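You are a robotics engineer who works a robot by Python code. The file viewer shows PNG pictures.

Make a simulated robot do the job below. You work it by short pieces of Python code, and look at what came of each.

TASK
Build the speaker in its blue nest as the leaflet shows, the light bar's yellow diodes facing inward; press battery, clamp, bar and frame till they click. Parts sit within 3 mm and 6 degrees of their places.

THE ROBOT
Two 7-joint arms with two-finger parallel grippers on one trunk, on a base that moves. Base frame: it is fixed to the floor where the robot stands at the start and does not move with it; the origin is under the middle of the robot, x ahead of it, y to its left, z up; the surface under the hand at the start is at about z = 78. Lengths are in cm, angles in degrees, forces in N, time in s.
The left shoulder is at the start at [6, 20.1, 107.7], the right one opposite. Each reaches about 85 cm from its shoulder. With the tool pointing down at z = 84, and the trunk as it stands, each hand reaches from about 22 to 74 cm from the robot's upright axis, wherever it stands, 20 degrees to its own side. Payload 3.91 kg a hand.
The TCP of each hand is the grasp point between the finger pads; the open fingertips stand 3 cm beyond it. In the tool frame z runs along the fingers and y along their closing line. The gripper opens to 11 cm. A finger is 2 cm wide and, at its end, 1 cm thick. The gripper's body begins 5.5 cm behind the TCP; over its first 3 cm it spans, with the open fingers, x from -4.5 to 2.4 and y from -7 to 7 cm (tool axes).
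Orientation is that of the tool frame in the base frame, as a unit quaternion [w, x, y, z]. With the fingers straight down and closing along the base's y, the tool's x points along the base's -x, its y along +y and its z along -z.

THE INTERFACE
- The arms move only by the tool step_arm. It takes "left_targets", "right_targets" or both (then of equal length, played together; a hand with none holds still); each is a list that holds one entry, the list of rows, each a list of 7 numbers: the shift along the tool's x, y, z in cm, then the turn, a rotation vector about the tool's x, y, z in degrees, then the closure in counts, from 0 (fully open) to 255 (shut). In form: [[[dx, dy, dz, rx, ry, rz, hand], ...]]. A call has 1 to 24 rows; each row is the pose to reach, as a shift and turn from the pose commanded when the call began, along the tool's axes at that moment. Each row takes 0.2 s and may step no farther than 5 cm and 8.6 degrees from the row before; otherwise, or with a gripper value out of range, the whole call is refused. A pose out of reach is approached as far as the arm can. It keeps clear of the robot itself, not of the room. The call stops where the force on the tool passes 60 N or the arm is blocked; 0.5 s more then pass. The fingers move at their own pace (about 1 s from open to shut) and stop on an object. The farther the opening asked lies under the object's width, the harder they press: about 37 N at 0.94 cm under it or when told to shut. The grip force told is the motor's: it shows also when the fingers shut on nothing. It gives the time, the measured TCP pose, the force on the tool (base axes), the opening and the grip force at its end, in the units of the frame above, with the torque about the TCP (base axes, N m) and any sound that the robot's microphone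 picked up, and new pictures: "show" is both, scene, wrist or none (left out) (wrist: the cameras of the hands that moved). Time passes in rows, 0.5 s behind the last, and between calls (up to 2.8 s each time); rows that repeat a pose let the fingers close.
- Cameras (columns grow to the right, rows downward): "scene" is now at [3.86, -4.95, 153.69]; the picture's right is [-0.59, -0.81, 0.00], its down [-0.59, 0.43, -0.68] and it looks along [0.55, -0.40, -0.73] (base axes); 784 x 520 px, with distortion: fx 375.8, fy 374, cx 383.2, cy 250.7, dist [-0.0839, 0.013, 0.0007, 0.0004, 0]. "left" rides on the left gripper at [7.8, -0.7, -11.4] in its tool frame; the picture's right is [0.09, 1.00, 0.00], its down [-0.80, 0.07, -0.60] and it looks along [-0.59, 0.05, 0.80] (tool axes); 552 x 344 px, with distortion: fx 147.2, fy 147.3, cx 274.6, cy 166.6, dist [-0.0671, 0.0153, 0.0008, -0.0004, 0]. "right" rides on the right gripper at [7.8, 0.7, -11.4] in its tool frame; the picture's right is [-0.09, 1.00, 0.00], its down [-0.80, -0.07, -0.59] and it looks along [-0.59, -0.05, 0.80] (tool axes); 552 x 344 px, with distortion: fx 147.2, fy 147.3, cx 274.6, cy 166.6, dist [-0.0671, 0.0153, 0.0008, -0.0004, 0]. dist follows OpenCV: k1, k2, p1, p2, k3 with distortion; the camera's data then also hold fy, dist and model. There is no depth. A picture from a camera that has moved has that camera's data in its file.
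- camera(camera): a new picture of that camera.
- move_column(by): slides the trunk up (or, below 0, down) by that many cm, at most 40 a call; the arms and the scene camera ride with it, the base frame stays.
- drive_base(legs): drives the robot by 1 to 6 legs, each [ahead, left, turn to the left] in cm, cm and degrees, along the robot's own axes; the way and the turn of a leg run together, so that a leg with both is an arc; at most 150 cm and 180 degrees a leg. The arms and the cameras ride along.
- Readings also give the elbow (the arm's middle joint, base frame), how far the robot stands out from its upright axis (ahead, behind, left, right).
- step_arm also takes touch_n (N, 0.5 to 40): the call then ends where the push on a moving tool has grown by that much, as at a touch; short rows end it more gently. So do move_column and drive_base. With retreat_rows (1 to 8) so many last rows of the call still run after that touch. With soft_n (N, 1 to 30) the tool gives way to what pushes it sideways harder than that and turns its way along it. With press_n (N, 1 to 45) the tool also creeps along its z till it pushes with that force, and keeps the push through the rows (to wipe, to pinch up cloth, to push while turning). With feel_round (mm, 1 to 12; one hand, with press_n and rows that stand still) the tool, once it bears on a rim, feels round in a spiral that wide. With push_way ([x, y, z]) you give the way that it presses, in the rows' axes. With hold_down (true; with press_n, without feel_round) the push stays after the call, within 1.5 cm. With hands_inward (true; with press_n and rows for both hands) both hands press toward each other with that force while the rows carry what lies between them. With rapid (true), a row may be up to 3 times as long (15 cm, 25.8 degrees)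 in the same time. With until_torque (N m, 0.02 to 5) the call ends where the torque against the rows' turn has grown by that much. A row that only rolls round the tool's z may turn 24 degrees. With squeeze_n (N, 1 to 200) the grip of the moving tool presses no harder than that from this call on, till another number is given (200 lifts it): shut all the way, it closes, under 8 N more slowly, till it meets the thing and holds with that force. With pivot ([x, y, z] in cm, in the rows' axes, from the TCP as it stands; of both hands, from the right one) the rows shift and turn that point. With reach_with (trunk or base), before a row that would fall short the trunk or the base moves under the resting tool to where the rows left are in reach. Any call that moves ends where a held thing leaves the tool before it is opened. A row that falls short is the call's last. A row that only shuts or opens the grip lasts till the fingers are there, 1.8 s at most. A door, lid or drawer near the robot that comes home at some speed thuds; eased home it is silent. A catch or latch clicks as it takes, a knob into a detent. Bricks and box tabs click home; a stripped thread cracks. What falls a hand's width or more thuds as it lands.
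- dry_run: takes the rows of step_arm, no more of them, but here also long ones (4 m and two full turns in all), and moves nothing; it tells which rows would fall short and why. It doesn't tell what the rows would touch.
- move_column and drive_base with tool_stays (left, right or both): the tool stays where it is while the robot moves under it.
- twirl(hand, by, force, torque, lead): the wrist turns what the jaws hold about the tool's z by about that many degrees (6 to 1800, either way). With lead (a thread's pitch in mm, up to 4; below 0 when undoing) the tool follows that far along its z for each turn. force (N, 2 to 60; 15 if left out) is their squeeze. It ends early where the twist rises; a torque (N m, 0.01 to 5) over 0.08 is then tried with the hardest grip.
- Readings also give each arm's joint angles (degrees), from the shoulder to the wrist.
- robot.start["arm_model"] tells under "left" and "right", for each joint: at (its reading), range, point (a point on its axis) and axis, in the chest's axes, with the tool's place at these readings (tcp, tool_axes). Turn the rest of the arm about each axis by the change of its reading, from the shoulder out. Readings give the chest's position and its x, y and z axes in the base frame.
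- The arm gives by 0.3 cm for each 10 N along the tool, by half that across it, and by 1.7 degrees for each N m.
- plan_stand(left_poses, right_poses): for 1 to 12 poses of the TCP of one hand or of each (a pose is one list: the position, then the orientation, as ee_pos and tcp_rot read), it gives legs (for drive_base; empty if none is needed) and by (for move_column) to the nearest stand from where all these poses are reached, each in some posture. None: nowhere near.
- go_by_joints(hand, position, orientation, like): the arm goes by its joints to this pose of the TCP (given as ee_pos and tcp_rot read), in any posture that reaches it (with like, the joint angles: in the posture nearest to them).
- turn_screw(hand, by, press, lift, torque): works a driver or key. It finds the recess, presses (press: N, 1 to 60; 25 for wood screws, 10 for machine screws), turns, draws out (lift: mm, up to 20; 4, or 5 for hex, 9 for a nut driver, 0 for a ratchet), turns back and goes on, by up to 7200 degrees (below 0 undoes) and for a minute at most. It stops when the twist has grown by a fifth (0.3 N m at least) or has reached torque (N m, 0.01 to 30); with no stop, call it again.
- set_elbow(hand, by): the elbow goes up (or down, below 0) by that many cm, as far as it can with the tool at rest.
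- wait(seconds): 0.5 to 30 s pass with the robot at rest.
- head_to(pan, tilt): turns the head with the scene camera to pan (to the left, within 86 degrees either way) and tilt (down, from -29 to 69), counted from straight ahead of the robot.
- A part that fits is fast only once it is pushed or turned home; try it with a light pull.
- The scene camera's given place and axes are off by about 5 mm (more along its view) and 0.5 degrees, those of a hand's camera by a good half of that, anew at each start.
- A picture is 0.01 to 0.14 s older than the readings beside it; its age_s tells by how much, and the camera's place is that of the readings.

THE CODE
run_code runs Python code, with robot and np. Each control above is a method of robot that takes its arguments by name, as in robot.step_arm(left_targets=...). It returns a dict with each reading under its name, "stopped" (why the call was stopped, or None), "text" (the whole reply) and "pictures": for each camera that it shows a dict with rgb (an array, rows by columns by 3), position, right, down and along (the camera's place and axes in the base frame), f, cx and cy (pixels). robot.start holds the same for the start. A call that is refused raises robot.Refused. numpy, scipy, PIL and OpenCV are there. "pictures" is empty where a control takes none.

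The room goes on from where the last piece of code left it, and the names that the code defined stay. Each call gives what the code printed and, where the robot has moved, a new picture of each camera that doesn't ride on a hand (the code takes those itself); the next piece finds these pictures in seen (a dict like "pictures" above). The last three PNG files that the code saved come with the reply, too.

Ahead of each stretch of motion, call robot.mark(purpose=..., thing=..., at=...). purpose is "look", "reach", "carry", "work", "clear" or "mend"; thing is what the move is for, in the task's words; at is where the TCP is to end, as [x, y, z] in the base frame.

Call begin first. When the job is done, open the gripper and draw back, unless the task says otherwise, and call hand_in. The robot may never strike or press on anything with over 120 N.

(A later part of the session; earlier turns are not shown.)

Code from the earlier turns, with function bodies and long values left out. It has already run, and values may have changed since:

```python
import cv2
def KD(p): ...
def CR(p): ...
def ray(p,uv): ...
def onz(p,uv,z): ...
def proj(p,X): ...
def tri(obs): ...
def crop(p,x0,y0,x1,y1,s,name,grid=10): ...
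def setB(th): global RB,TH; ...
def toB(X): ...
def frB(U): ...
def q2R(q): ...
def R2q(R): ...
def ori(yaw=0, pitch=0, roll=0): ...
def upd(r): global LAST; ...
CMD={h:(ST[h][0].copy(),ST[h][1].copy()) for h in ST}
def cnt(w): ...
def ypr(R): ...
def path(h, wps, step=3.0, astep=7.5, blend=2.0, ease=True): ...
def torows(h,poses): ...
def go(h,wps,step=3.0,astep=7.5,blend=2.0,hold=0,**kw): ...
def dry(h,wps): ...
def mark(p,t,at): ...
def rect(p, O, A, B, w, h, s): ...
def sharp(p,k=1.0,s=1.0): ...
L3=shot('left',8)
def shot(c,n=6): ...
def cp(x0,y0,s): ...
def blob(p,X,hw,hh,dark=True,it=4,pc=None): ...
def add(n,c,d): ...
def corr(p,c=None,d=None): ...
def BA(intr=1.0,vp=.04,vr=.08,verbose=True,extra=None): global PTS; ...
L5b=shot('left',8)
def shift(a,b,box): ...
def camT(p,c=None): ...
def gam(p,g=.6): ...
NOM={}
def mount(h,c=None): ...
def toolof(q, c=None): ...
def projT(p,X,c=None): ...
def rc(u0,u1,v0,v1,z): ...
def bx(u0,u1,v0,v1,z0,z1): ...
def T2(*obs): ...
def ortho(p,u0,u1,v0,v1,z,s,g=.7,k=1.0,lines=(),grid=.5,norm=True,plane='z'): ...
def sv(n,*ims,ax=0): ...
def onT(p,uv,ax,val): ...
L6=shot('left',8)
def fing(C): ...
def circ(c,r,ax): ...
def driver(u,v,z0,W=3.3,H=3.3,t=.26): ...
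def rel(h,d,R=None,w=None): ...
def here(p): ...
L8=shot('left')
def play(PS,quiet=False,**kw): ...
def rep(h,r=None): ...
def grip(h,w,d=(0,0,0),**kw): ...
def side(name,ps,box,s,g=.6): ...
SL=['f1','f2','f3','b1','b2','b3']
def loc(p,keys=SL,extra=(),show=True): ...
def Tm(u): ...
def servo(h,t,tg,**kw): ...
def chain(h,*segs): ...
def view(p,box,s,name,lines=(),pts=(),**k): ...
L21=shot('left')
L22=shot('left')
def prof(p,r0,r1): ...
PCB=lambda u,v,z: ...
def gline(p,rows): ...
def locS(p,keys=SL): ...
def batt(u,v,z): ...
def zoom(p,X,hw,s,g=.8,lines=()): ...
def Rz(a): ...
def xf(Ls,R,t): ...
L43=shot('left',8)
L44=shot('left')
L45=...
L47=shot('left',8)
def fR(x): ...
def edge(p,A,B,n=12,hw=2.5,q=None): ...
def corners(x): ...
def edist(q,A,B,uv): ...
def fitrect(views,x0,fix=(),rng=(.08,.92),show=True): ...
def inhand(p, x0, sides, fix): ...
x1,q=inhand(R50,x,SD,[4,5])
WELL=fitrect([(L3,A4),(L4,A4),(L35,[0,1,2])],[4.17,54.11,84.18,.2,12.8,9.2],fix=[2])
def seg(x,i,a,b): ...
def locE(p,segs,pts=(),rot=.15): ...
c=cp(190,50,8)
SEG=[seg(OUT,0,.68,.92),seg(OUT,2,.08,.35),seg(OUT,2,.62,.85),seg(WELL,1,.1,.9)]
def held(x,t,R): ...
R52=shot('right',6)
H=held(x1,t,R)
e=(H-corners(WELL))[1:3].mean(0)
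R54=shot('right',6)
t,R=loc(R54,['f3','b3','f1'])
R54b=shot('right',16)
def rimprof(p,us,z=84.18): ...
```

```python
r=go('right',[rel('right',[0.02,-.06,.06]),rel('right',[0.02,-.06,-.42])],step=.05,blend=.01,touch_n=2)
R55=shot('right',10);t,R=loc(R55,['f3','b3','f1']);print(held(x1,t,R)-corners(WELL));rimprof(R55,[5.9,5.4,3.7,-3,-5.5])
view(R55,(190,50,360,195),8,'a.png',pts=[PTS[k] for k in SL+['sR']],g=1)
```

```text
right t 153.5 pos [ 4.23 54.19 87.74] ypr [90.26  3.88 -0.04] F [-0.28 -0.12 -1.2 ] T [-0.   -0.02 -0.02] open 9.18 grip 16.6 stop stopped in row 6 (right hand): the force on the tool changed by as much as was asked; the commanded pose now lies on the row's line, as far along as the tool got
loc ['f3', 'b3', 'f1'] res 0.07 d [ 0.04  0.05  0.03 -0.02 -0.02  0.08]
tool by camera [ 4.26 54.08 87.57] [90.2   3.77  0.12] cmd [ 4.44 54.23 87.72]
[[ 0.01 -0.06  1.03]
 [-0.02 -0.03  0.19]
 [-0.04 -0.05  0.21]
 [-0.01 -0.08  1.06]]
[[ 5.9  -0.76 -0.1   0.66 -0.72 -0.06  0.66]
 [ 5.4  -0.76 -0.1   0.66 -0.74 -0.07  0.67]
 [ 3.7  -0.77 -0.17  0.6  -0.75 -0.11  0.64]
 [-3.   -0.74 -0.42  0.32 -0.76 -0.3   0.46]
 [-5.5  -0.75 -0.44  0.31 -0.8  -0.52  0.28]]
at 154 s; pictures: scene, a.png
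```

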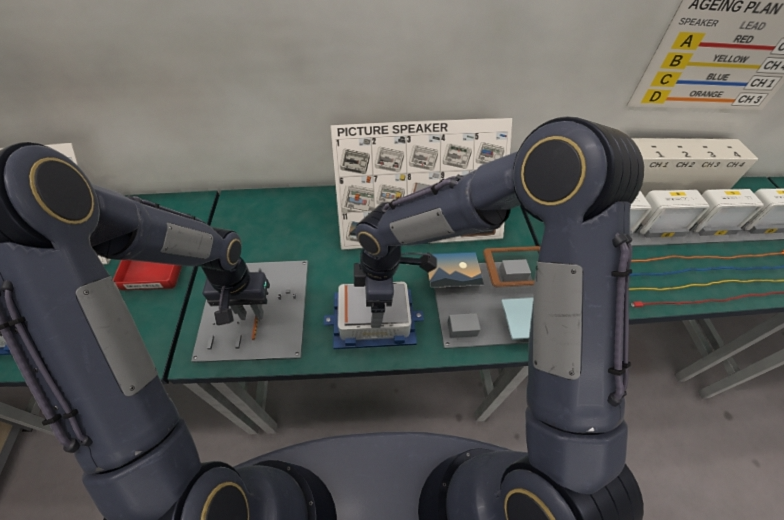

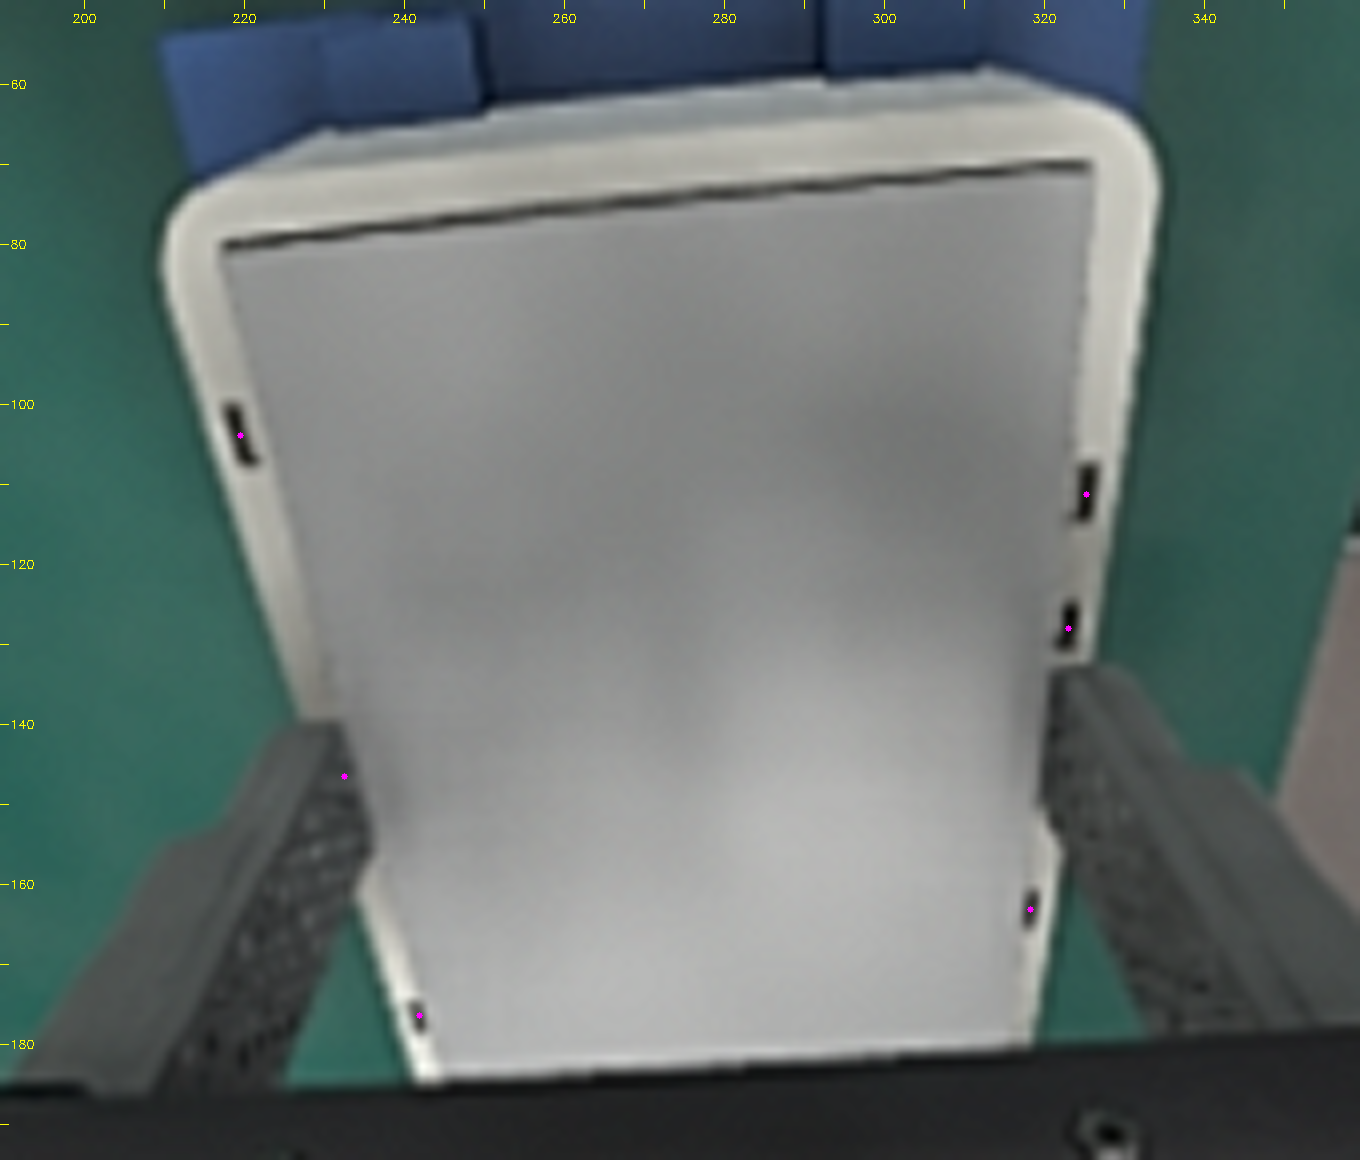

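```python
def ft(h,n=2):
    F=[];T=[]
    for i in range(n):
        r=robot.wait(seconds=.5);upd(r);F.append(toB(r.get(h+'_mean force',r[h+'_wrist_force'])));T.append(toB(r[h+'_wrist_torque']))
    print('F',np.mean(F,0),'T',np.round(np.mean(T,0),3).tolist());return np.mean(F,0),np.mean(T,0)
r=go('right',[rel('right',[0,0,-.1])],step=.05,hold=3)
R56=shot('right',10);t,R=loc(R56,['f3','b3','f1']);print(held(x1,t,R)-corners(WELL));rimprof(R56,[5.9,5.4,3.7])
L56=shot('left',10);S56=shot('scene',10)
view(L56,(0,70,170,200),9,'a.png',g=.9);view(S56,(330,272,415,345),14,'b.png',g=.9)
```

```text
right t 154.6 pos [ 4.25 54.15 87.55] ypr [90.26  3.88 -0.04] F [ 0.51  0.33 -0.9 ] T [ 0.01 -0.02  0.  ] open 9.18 grip 16.2 stop None
   >> left_mean force: [0.46, -0.1, -0.18]
   >> right_mean force: [-0.12, 0.21, -0.61]
loc ['f3', 'b3', 'f1'] res 0.09 d [ 0.05  0.02 -0.02  0.    0.04 -0.08]
tool by camera [ 4.3  54.08 87.49] [90.21  3.72  0.07] cmd [ 4.44 54.23 87.62]
[[ 0.06 -0.07  0.95]
 [ 0.03 -0.04  0.12]
 [ 0.01 -0.06  0.13]
 [ 0.04 -0.09  0.97]]
[[ 5.9  -0.76 -0.09  0.67 -0.72 -0.02  0.7 ]
 [ 5.4  -0.76 -0.09  0.66 -0.73 -0.03  0.7 ]
 [ 3.7  -0.77 -0.16  0.6  -0.74 -0.08  0.66]]
at 155 s; pictures: scene, a.png, b.png
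```

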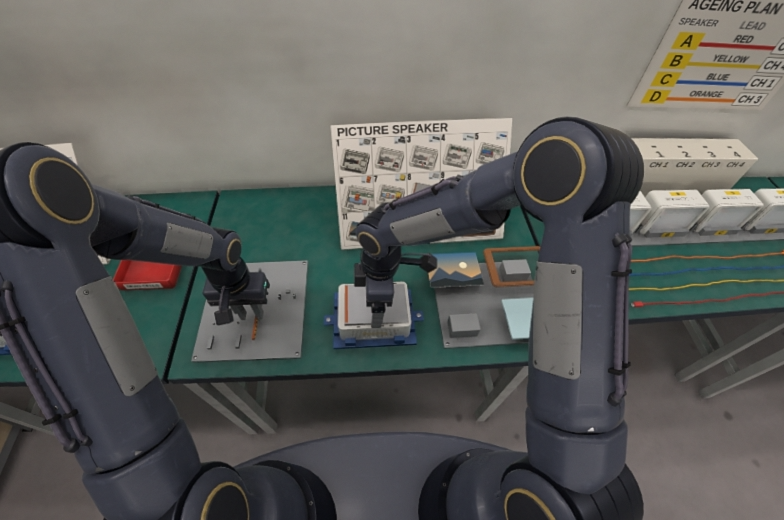

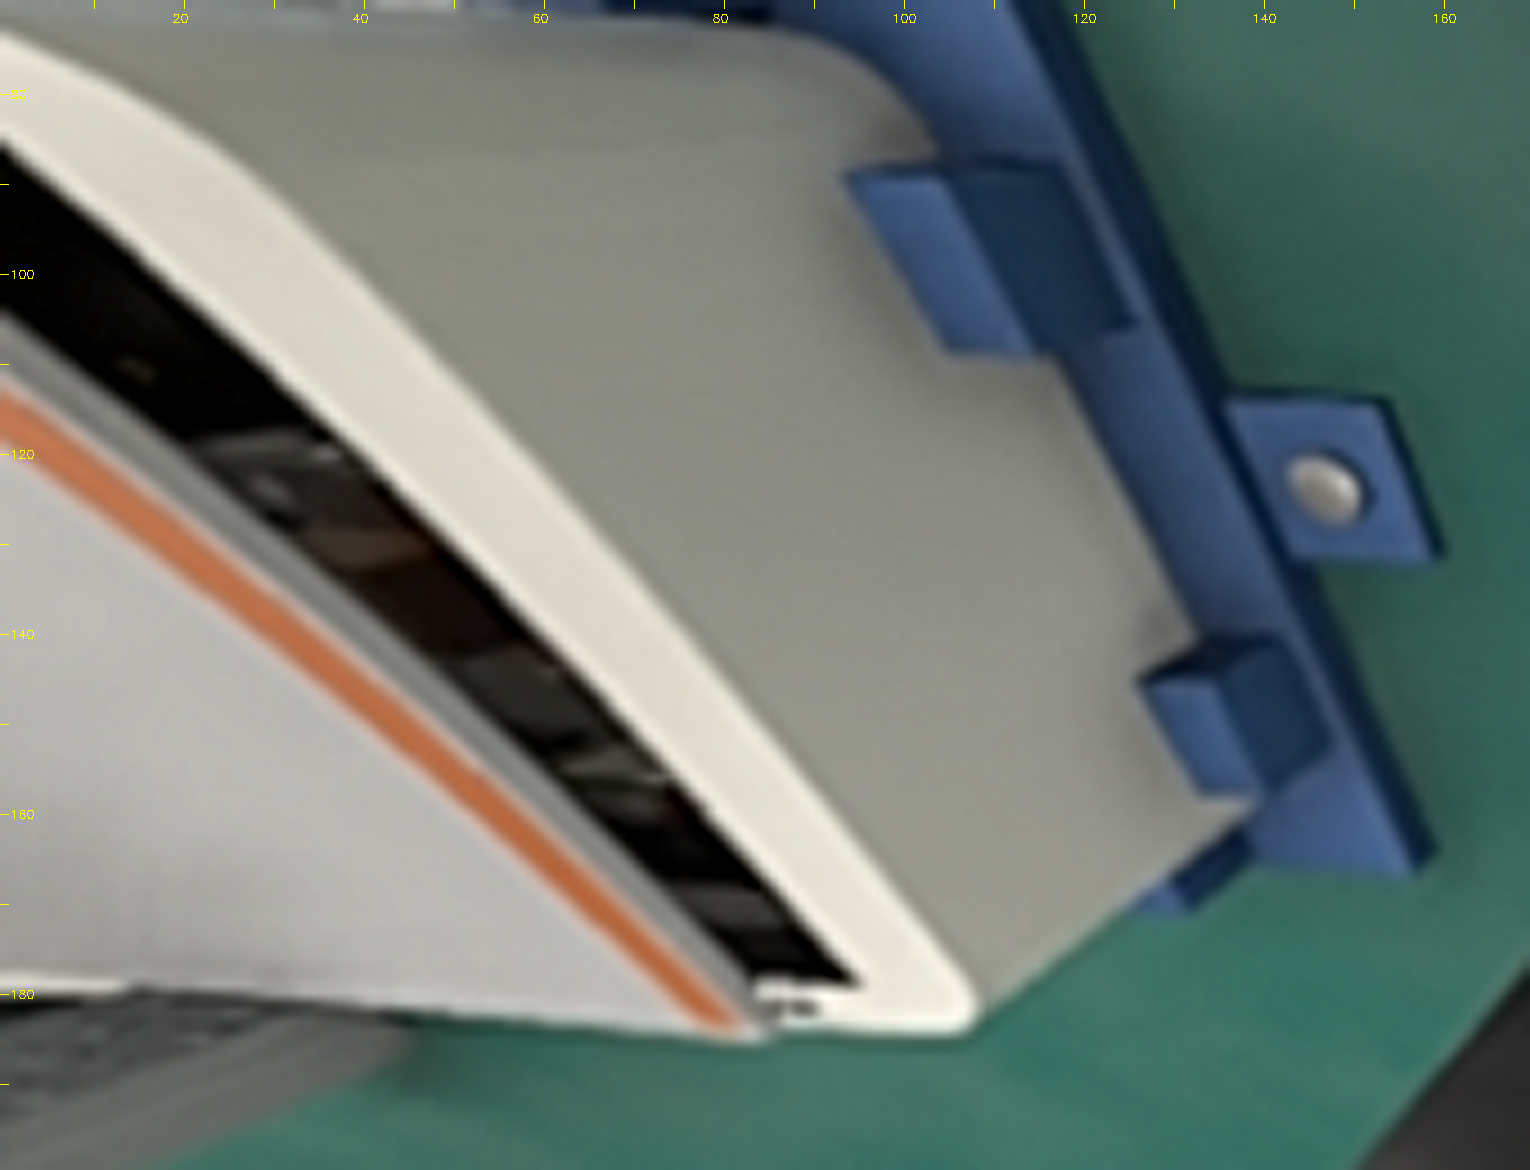

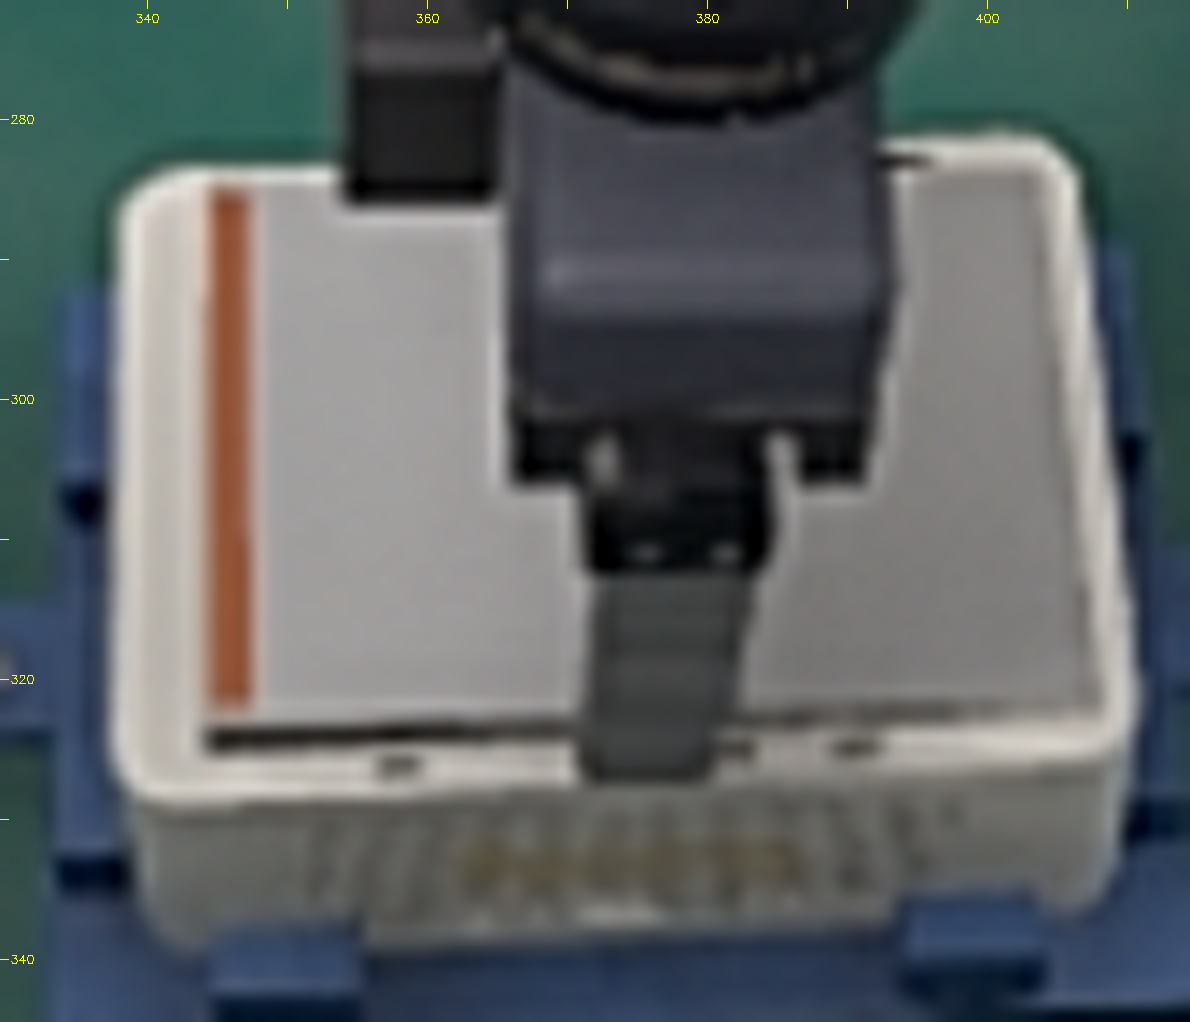

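```python
r=go('right',[rel('right',[-.02,.015,-.3])],step=.06,touch_n=3)
R57=shot('right',10);t,R=loc(R57,['f3','b3','f1']);print(held(x1,t,R)-corners(WELL));rimprof(R57,[5.9,5.4,3.7,-2.5,-4.4])
view(R57,(190,50,360,195),8,'a.png',pts=[PTS[k] for k in SL+['sR']],g=1)
```

```text
right t 157.4 pos [ 4.31 54.15 87.27] ypr [90.36  3.88 -0.04] F [0.17 0.62 2.8 ] T [0.   0.02 0.02] open 9.18 grip 16.2 stop stopped in row 7 (right hand): the force on the tool changed by as much as was asked; the commanded pose now lies on the row's line, as far along as the tool got
loc ['f3', 'b3', 'f1'] res 0.32 d [ 0.   -0.09 -0.03  0.05  0.01 -0.02]
tool by camera [ 4.29 54.07 87.18] [90.19  3.73  0.14] cmd [ 4.42 54.25 87.32]
[[ 0.05 -0.07  0.64]
 [ 0.02 -0.04 -0.2 ]
 [-0.   -0.06 -0.17]
 [ 0.03 -0.09  0.66]]
[[ 5.9  -0.75 -0.03  0.72 -0.72 -0.    0.72]
 [ 5.4  -0.75 -0.03  0.72 -0.73 -0.01  0.71]
 [ 3.7  -0.76 -0.05  0.72 -0.75 -0.03  0.72]
 [-2.5  -0.69 -0.22  0.47 -0.73 -0.09  0.64]
 [-4.4  -0.77 -0.32  0.45 -0.77 -0.14  0.62]]
at 157 s; pictures: scene, a.png
```

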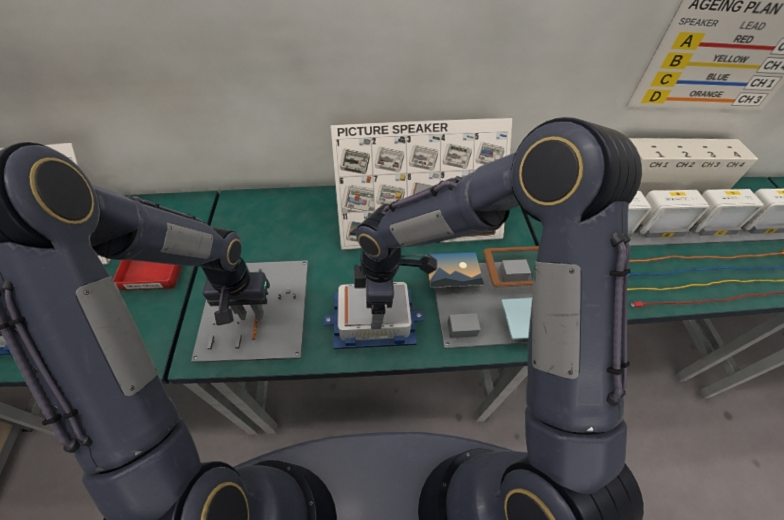

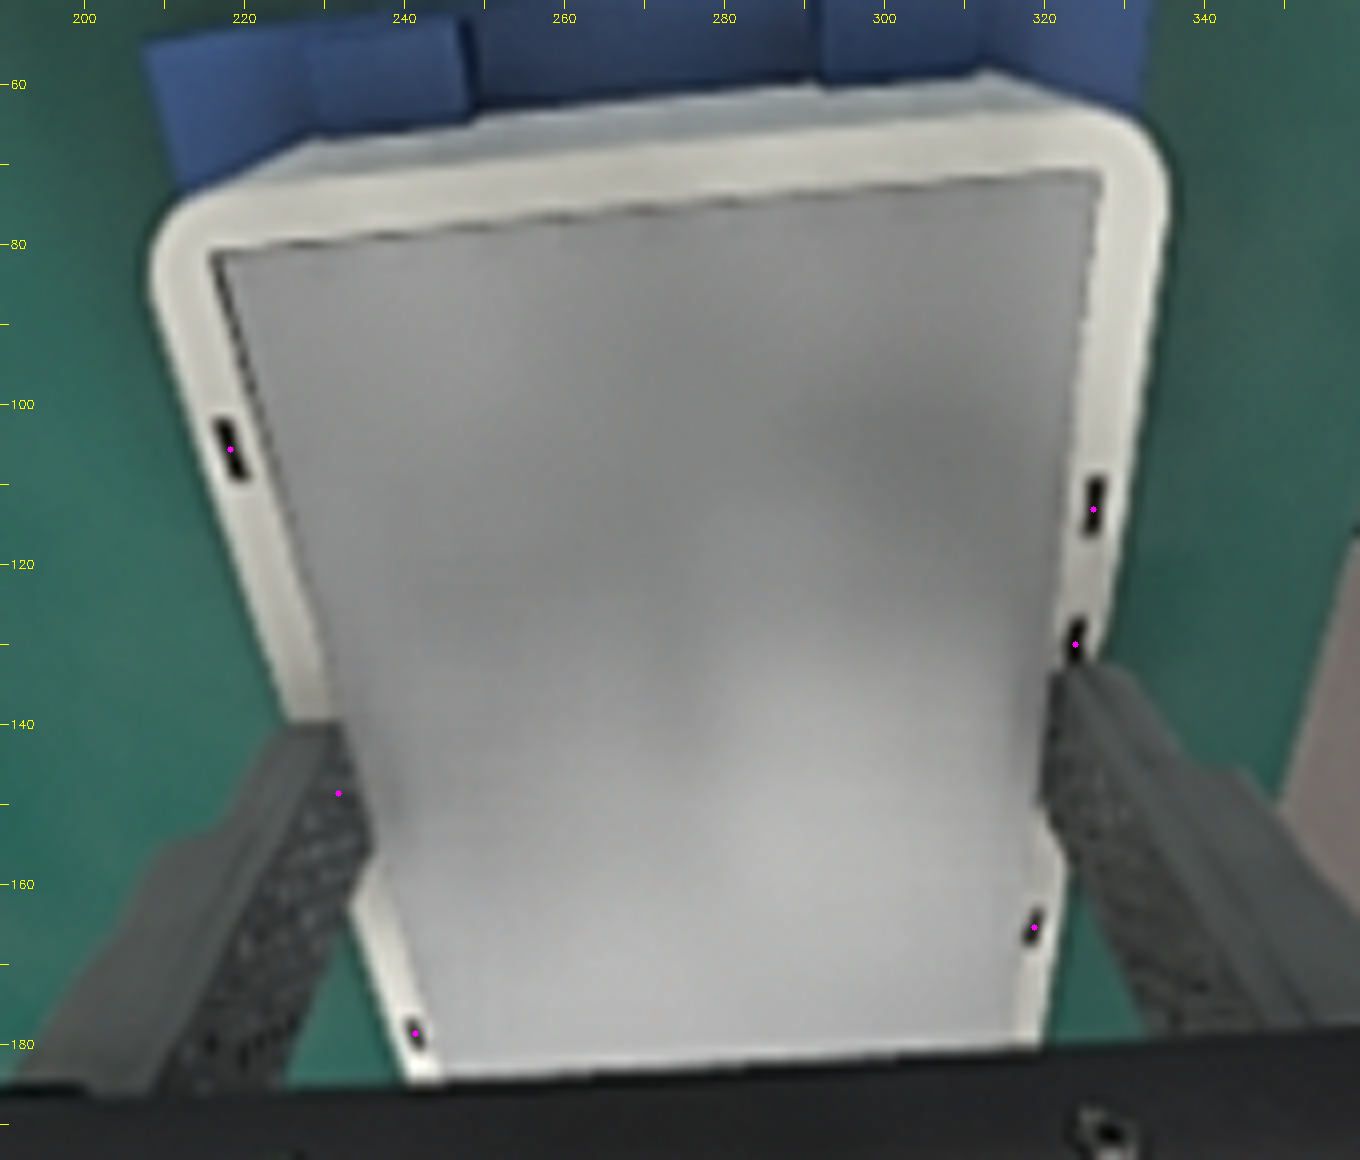

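```python
mark('clear','grey plate',[4.3,54.2,87.4])
p0,R0c=CMD['right'];p1=p0+[0,.05,.06];R1c=ori(89.98,4)
r=play({'right':[(p1,R1c,255),(p1,R1c,255),(p1,R1c,cnt(10.2))]})
R58=shot('right',10);t,R=loc(R58,['f3','b3','f1']);S58=shot('scene',8);L58=shot('left',8)
view(R58,(190,50,360,195),8,'a.png',g=1);view(L58,(0,70,170,200),7,'b.png',g=.9);view(S58,(330,272,415,345),12,'c.png',g=.9)
```

```text
right t 158.5 pos [ 4.31 54.19 87.27] ypr [89.85  3.72 -0.02] F [ 0.03 -0.32  2.5 ] T [ 0.11 -0.01  0.02] open 10.15 grip 0.1 stop None
   >> left_mean force: [0.18, 0.14, -0.26]
   >> right_mean force: [-0.47, -0.01, 1.44]
loc ['f3', 'b3', 'f1'] res 0.25 d [-0.03  0.   -0.1   0.03  0.   -0.02]
tool by camera [ 4.31 54.06 87.18] [89.82  3.77  0.25] cmd [ 4.42 54.3  87.38]
at 159 s; pictures: scene, a.png, b.png, c.png
```

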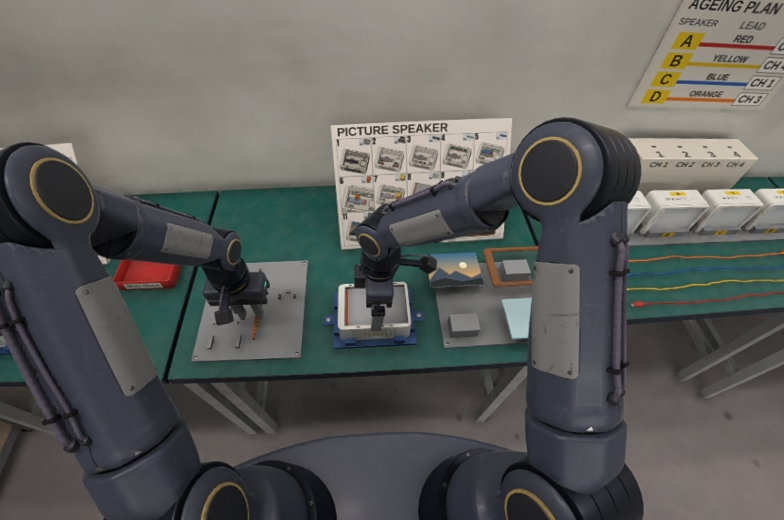

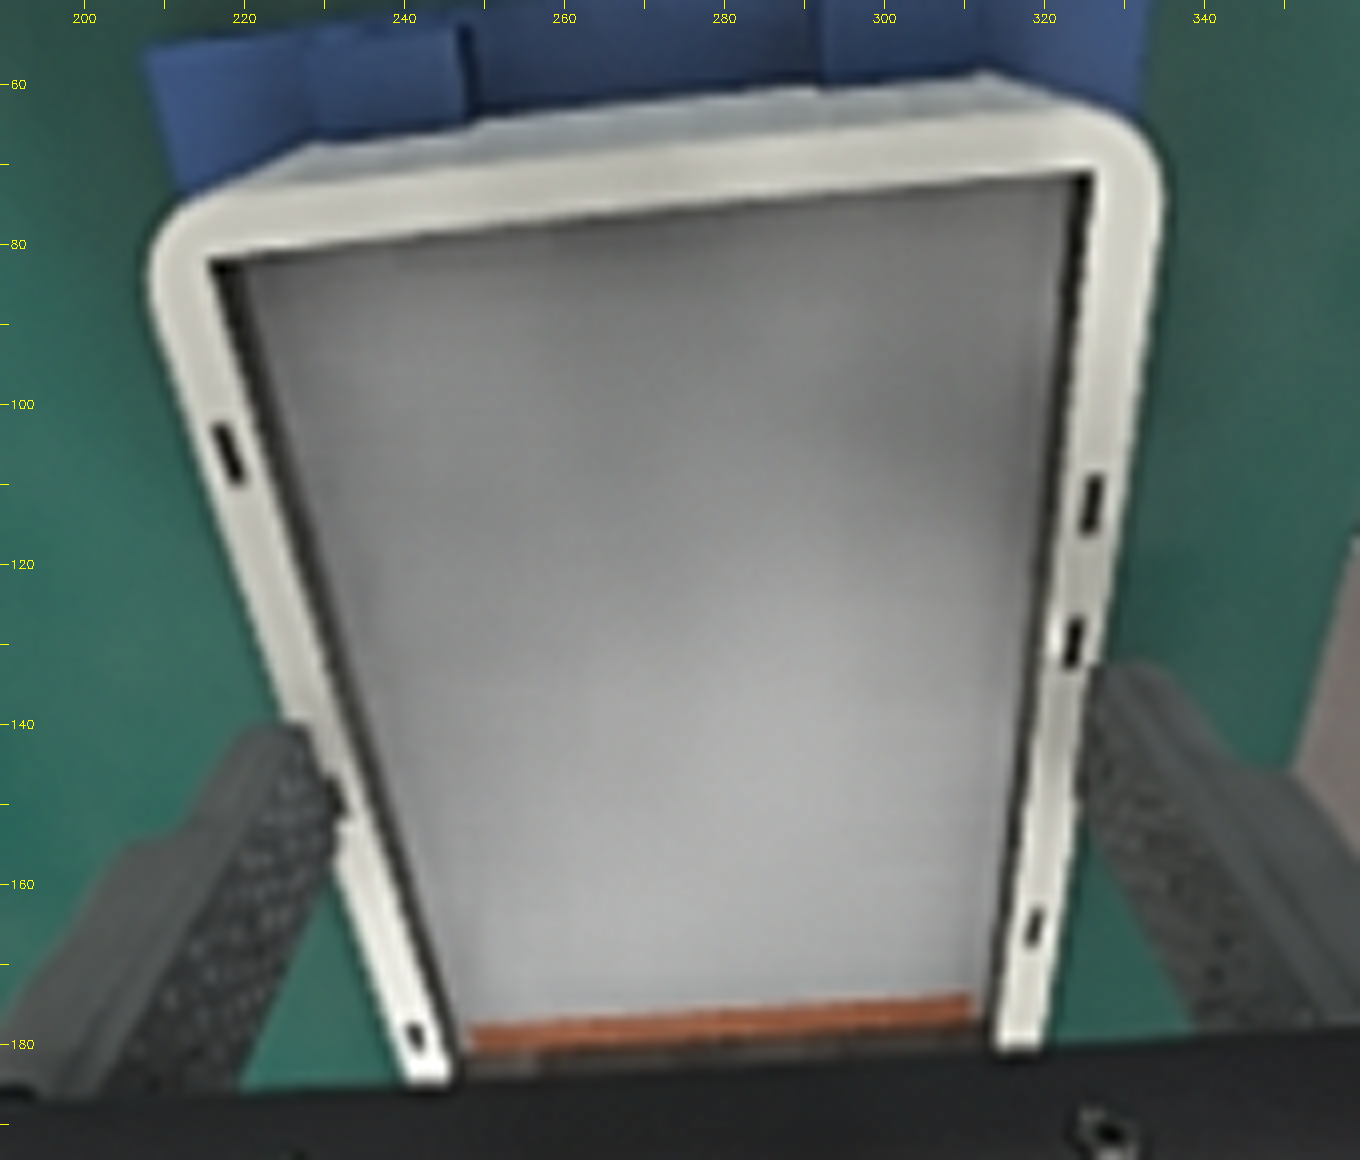

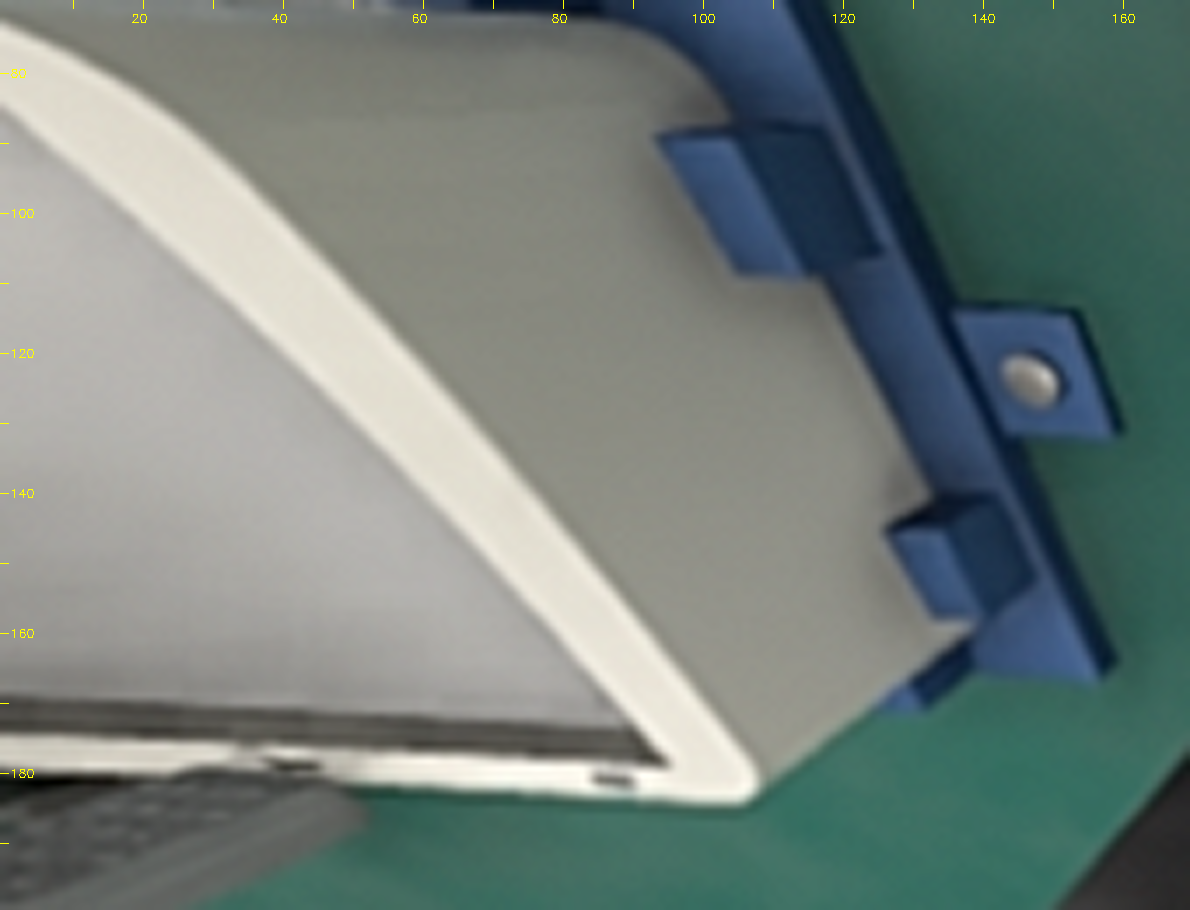

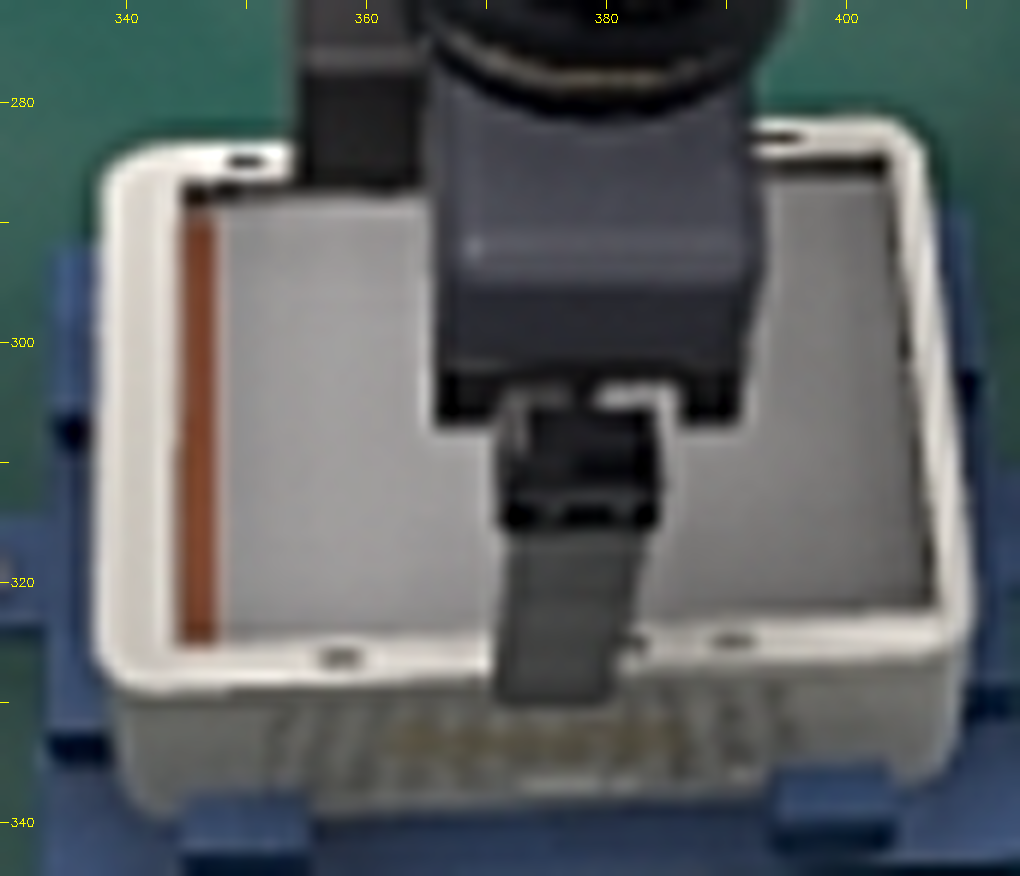

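```python
mark('reach','light guide',[37.95,50.3,85.3])
r=go('right',[([4.6,54.3,89.6],None,10.6),([37.95,50.3,89.6],ori(90.15)),([37.95,50.3,87.2],)],step=3.3,blend=1.2,hold=1)
R59=shot('right',8);S59=shot('scene',8);L59=shot('left',10)
locS(S59,['f1','f2','b1','b2','b3'])
PLz=fitrect([(R58,[0,2])],[4.19,54.14,83.3,.23,12.85,9.3],fix=[0,4,5]);fitrect([(R58,[(0,.05,.3),(2,.7,.95)])],PLz,fix=[0,3,4,5]);fitrect([(R58,[(0,.7,.95),(2,.05,.3)])],PLz,fix=[0,3,4,5])
BAR=lambda u,v,z,w=.5,h=.6:bx(u-w/2,u+w/2,v-4.45,v+4.45,z,z+h)
ims=[ortho(p,-23.7,-20.5,48.8,59.4,79.0,85,g=.8) for p in (L59,L5b,L6,L8,L21,L22)]
sv('a.png',*ims,ax=1);print([toB(corr(p)['position']) for p in (L59,L5b,L6,L8,L21,L22)])
sv('b.png',ortho(L45,15.3,18.3,45,55.6,82.5,85),ortho(L3,15.3,18.3,45,55.6,82.5,85),ortho(R58,-3.3,-.3,48.8,59.4,83.3,85),ortho(S59,-3.3,-.3,48.8,59.4,83.3,85),ortho(L43,-23.7,-20.5,48.8,59.4,79.0,85),ortho(L44,-23.7,-20.5,48.8,59.4,79.0,85),ax=1)
print([toB(corr(p)['position']) for p in (L43,L44)])
```

```text
right t 162.3 pos [37.76 49.94 87.13] ypr [89.79  0.06 -0.1 ] F [0.05 0.89 0.1 ] T [-0.04 -0.01  0.01] open 10.64 grip 0.0 stop None
locS [-0.03  0.   -0.26  0.02  0.01  0.05] 0.20831513262328372
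rect [ 4.19 54.15 84.17  0.14 12.85  9.3 ] rms 0.11
rect [ 4.19 54.16 84.18  0.14 12.85  9.3 ] rms 0.05
rect [ 4.19 54.15 84.16  0.14 12.85  9.3 ] rms 0.06
[array([-21.59,  46.52,  95.95]), array([-16.51,  54.17, 101.11]), array([-23.35,  59.24,  97.72]), array([-23.33,  59.84,  95.85]), array([-31.11,  59.35,  96.69]), array([-31.05,  59.53,  95.68])]
[array([-10.76,  50.95,  96.66]), array([-10.78,  50.91,  95.42])]
at 162 s; pictures: scene, a.png, b.png
```

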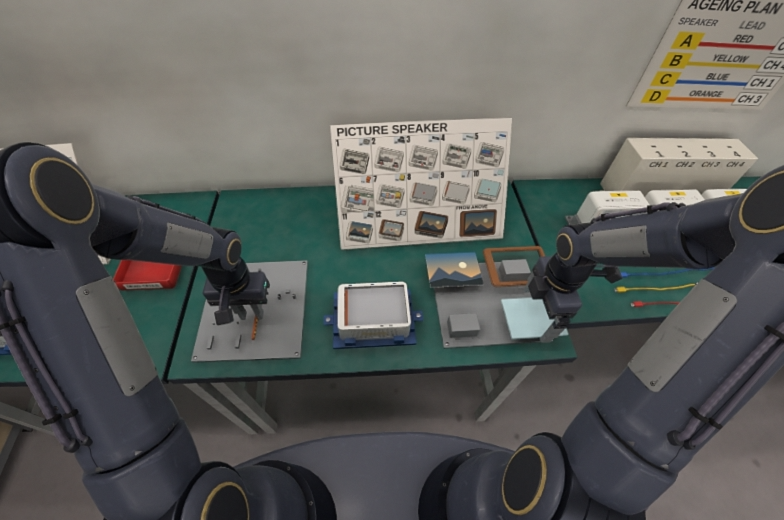

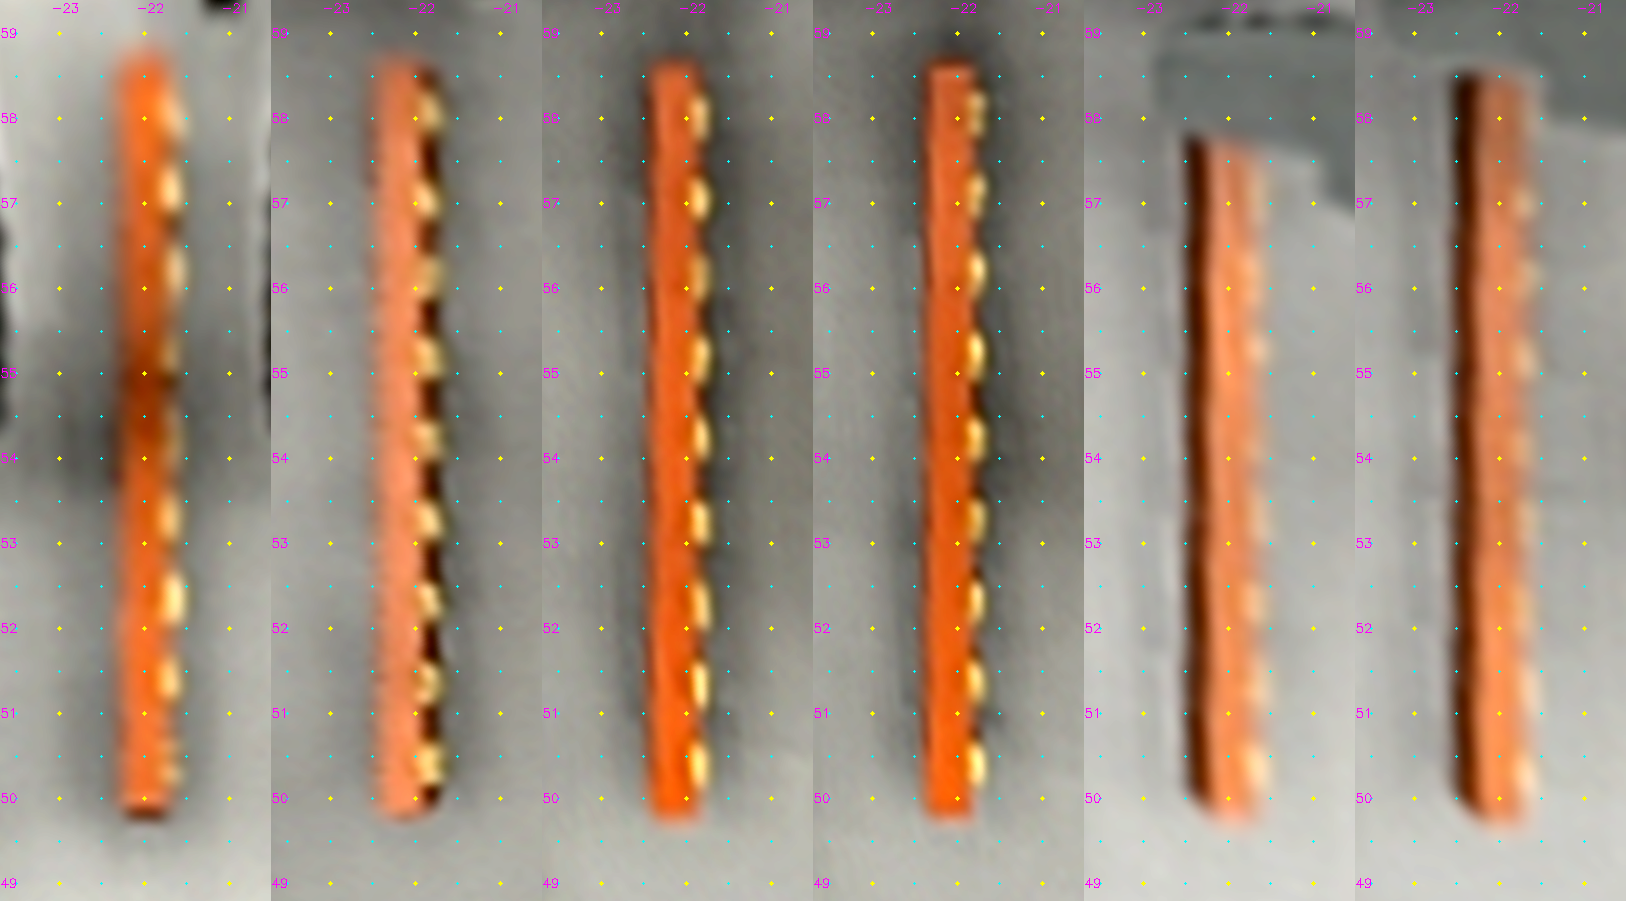

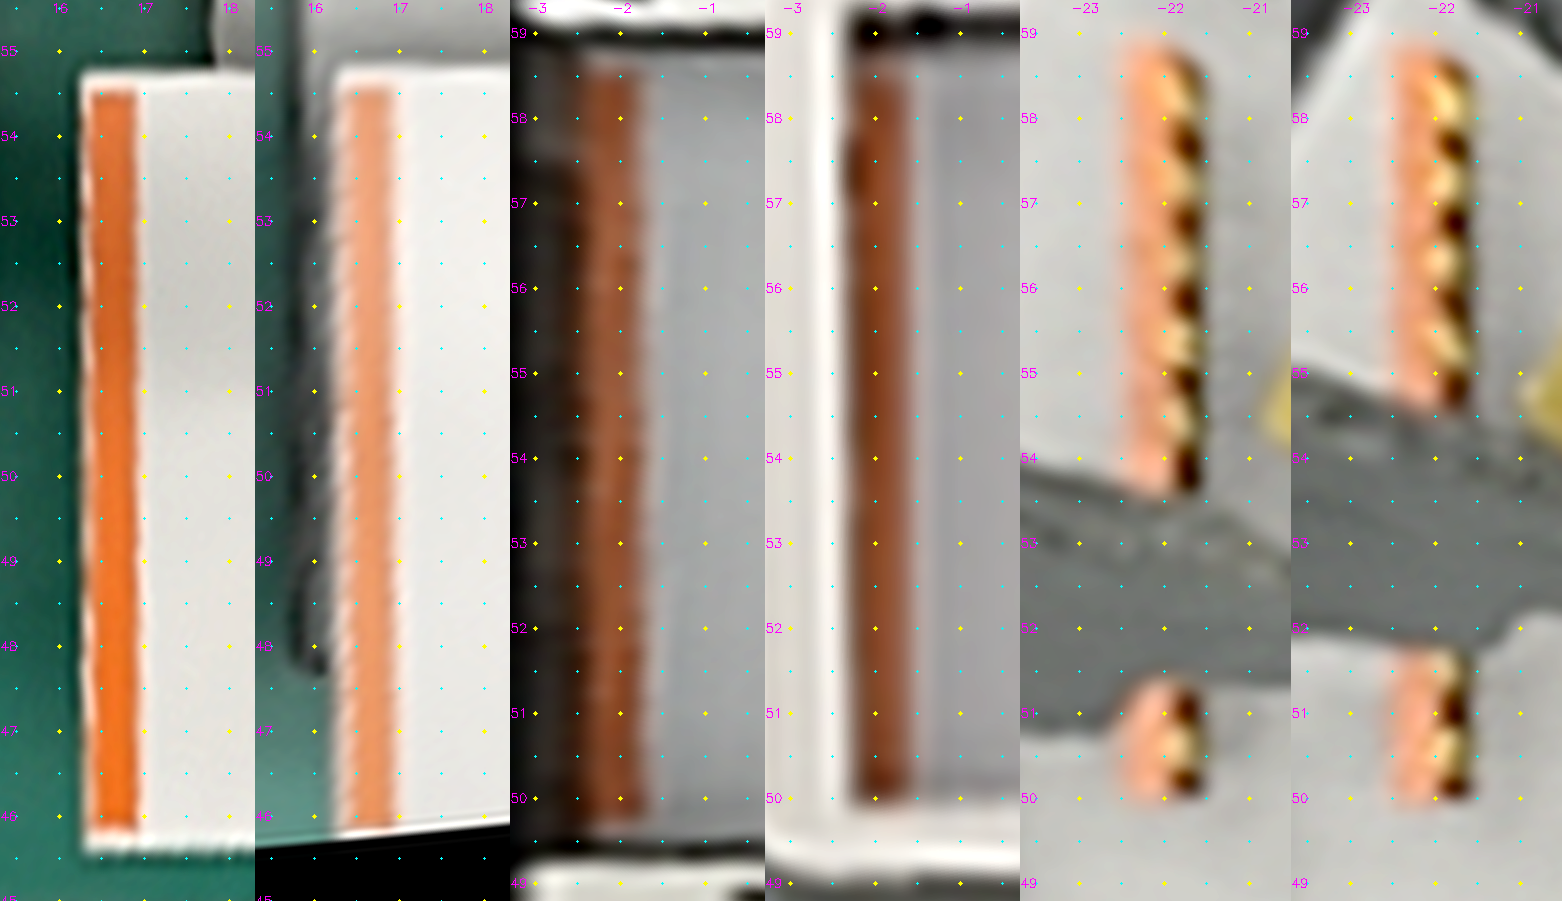

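```python
mark('reach','light bar',[-22.05,54.3,81.75])
ps=chain('left',([([-22.06,54.3,82.6],None,1.6)],dict(step=.6,ease=False)),([([-22.06,54.3,81.77],)],dict(step=.25)))
r=play({'left':ps},touch_n=3)
r=grip('left',0,squeeze_n=15)
L60=shot('left',8);t,R=here(L60)
def TF(p):
    q=dict(p);q['d']=np.zeros(6);tn,Rn=NOM[p['cam']];F=np.diag([1,-1,-1.]);q['position']=frB(F@tn);q['right'],q['down'],q['along']=(RB@F@Rn).T;return q
view(L60,(245,90,305,185),12,'a.png',bx(-4.43,4.43,-.19,.31,2.6,3.25),tool=True)
sv('b.png',ortho(TF(L60),-6,6,-1.5,1.5,-2.6,120))
```

```text
left t 164.4 pos [-22.04  54.23  81.65] ypr [-0.12 -0.34  0.07] F [-0.08 -0.58  0.5 ] T [ 0.    0.02 -0.01] open 1.64 grip 0.0 stop None
left t 165.7 pos [-22.05  54.22  81.68] ypr [ 0.02 -0.22  0.05] F [-0.45 -0.74  1.  ] T [-0.01  0.03 -0.05] open 0.51 grip 16.7 stop None
   >> left_mean force: [-0.21, 0.0, 0.16]
   >> right_mean force: [0.14, -0.05, -0.17]
tool by camera [-21.89  54.22  81.67] [-0.12 -0.32  0.22] cmd [-22.06  54.3   81.77]
at 166 s; pictures: scene, a.png, b.png
```

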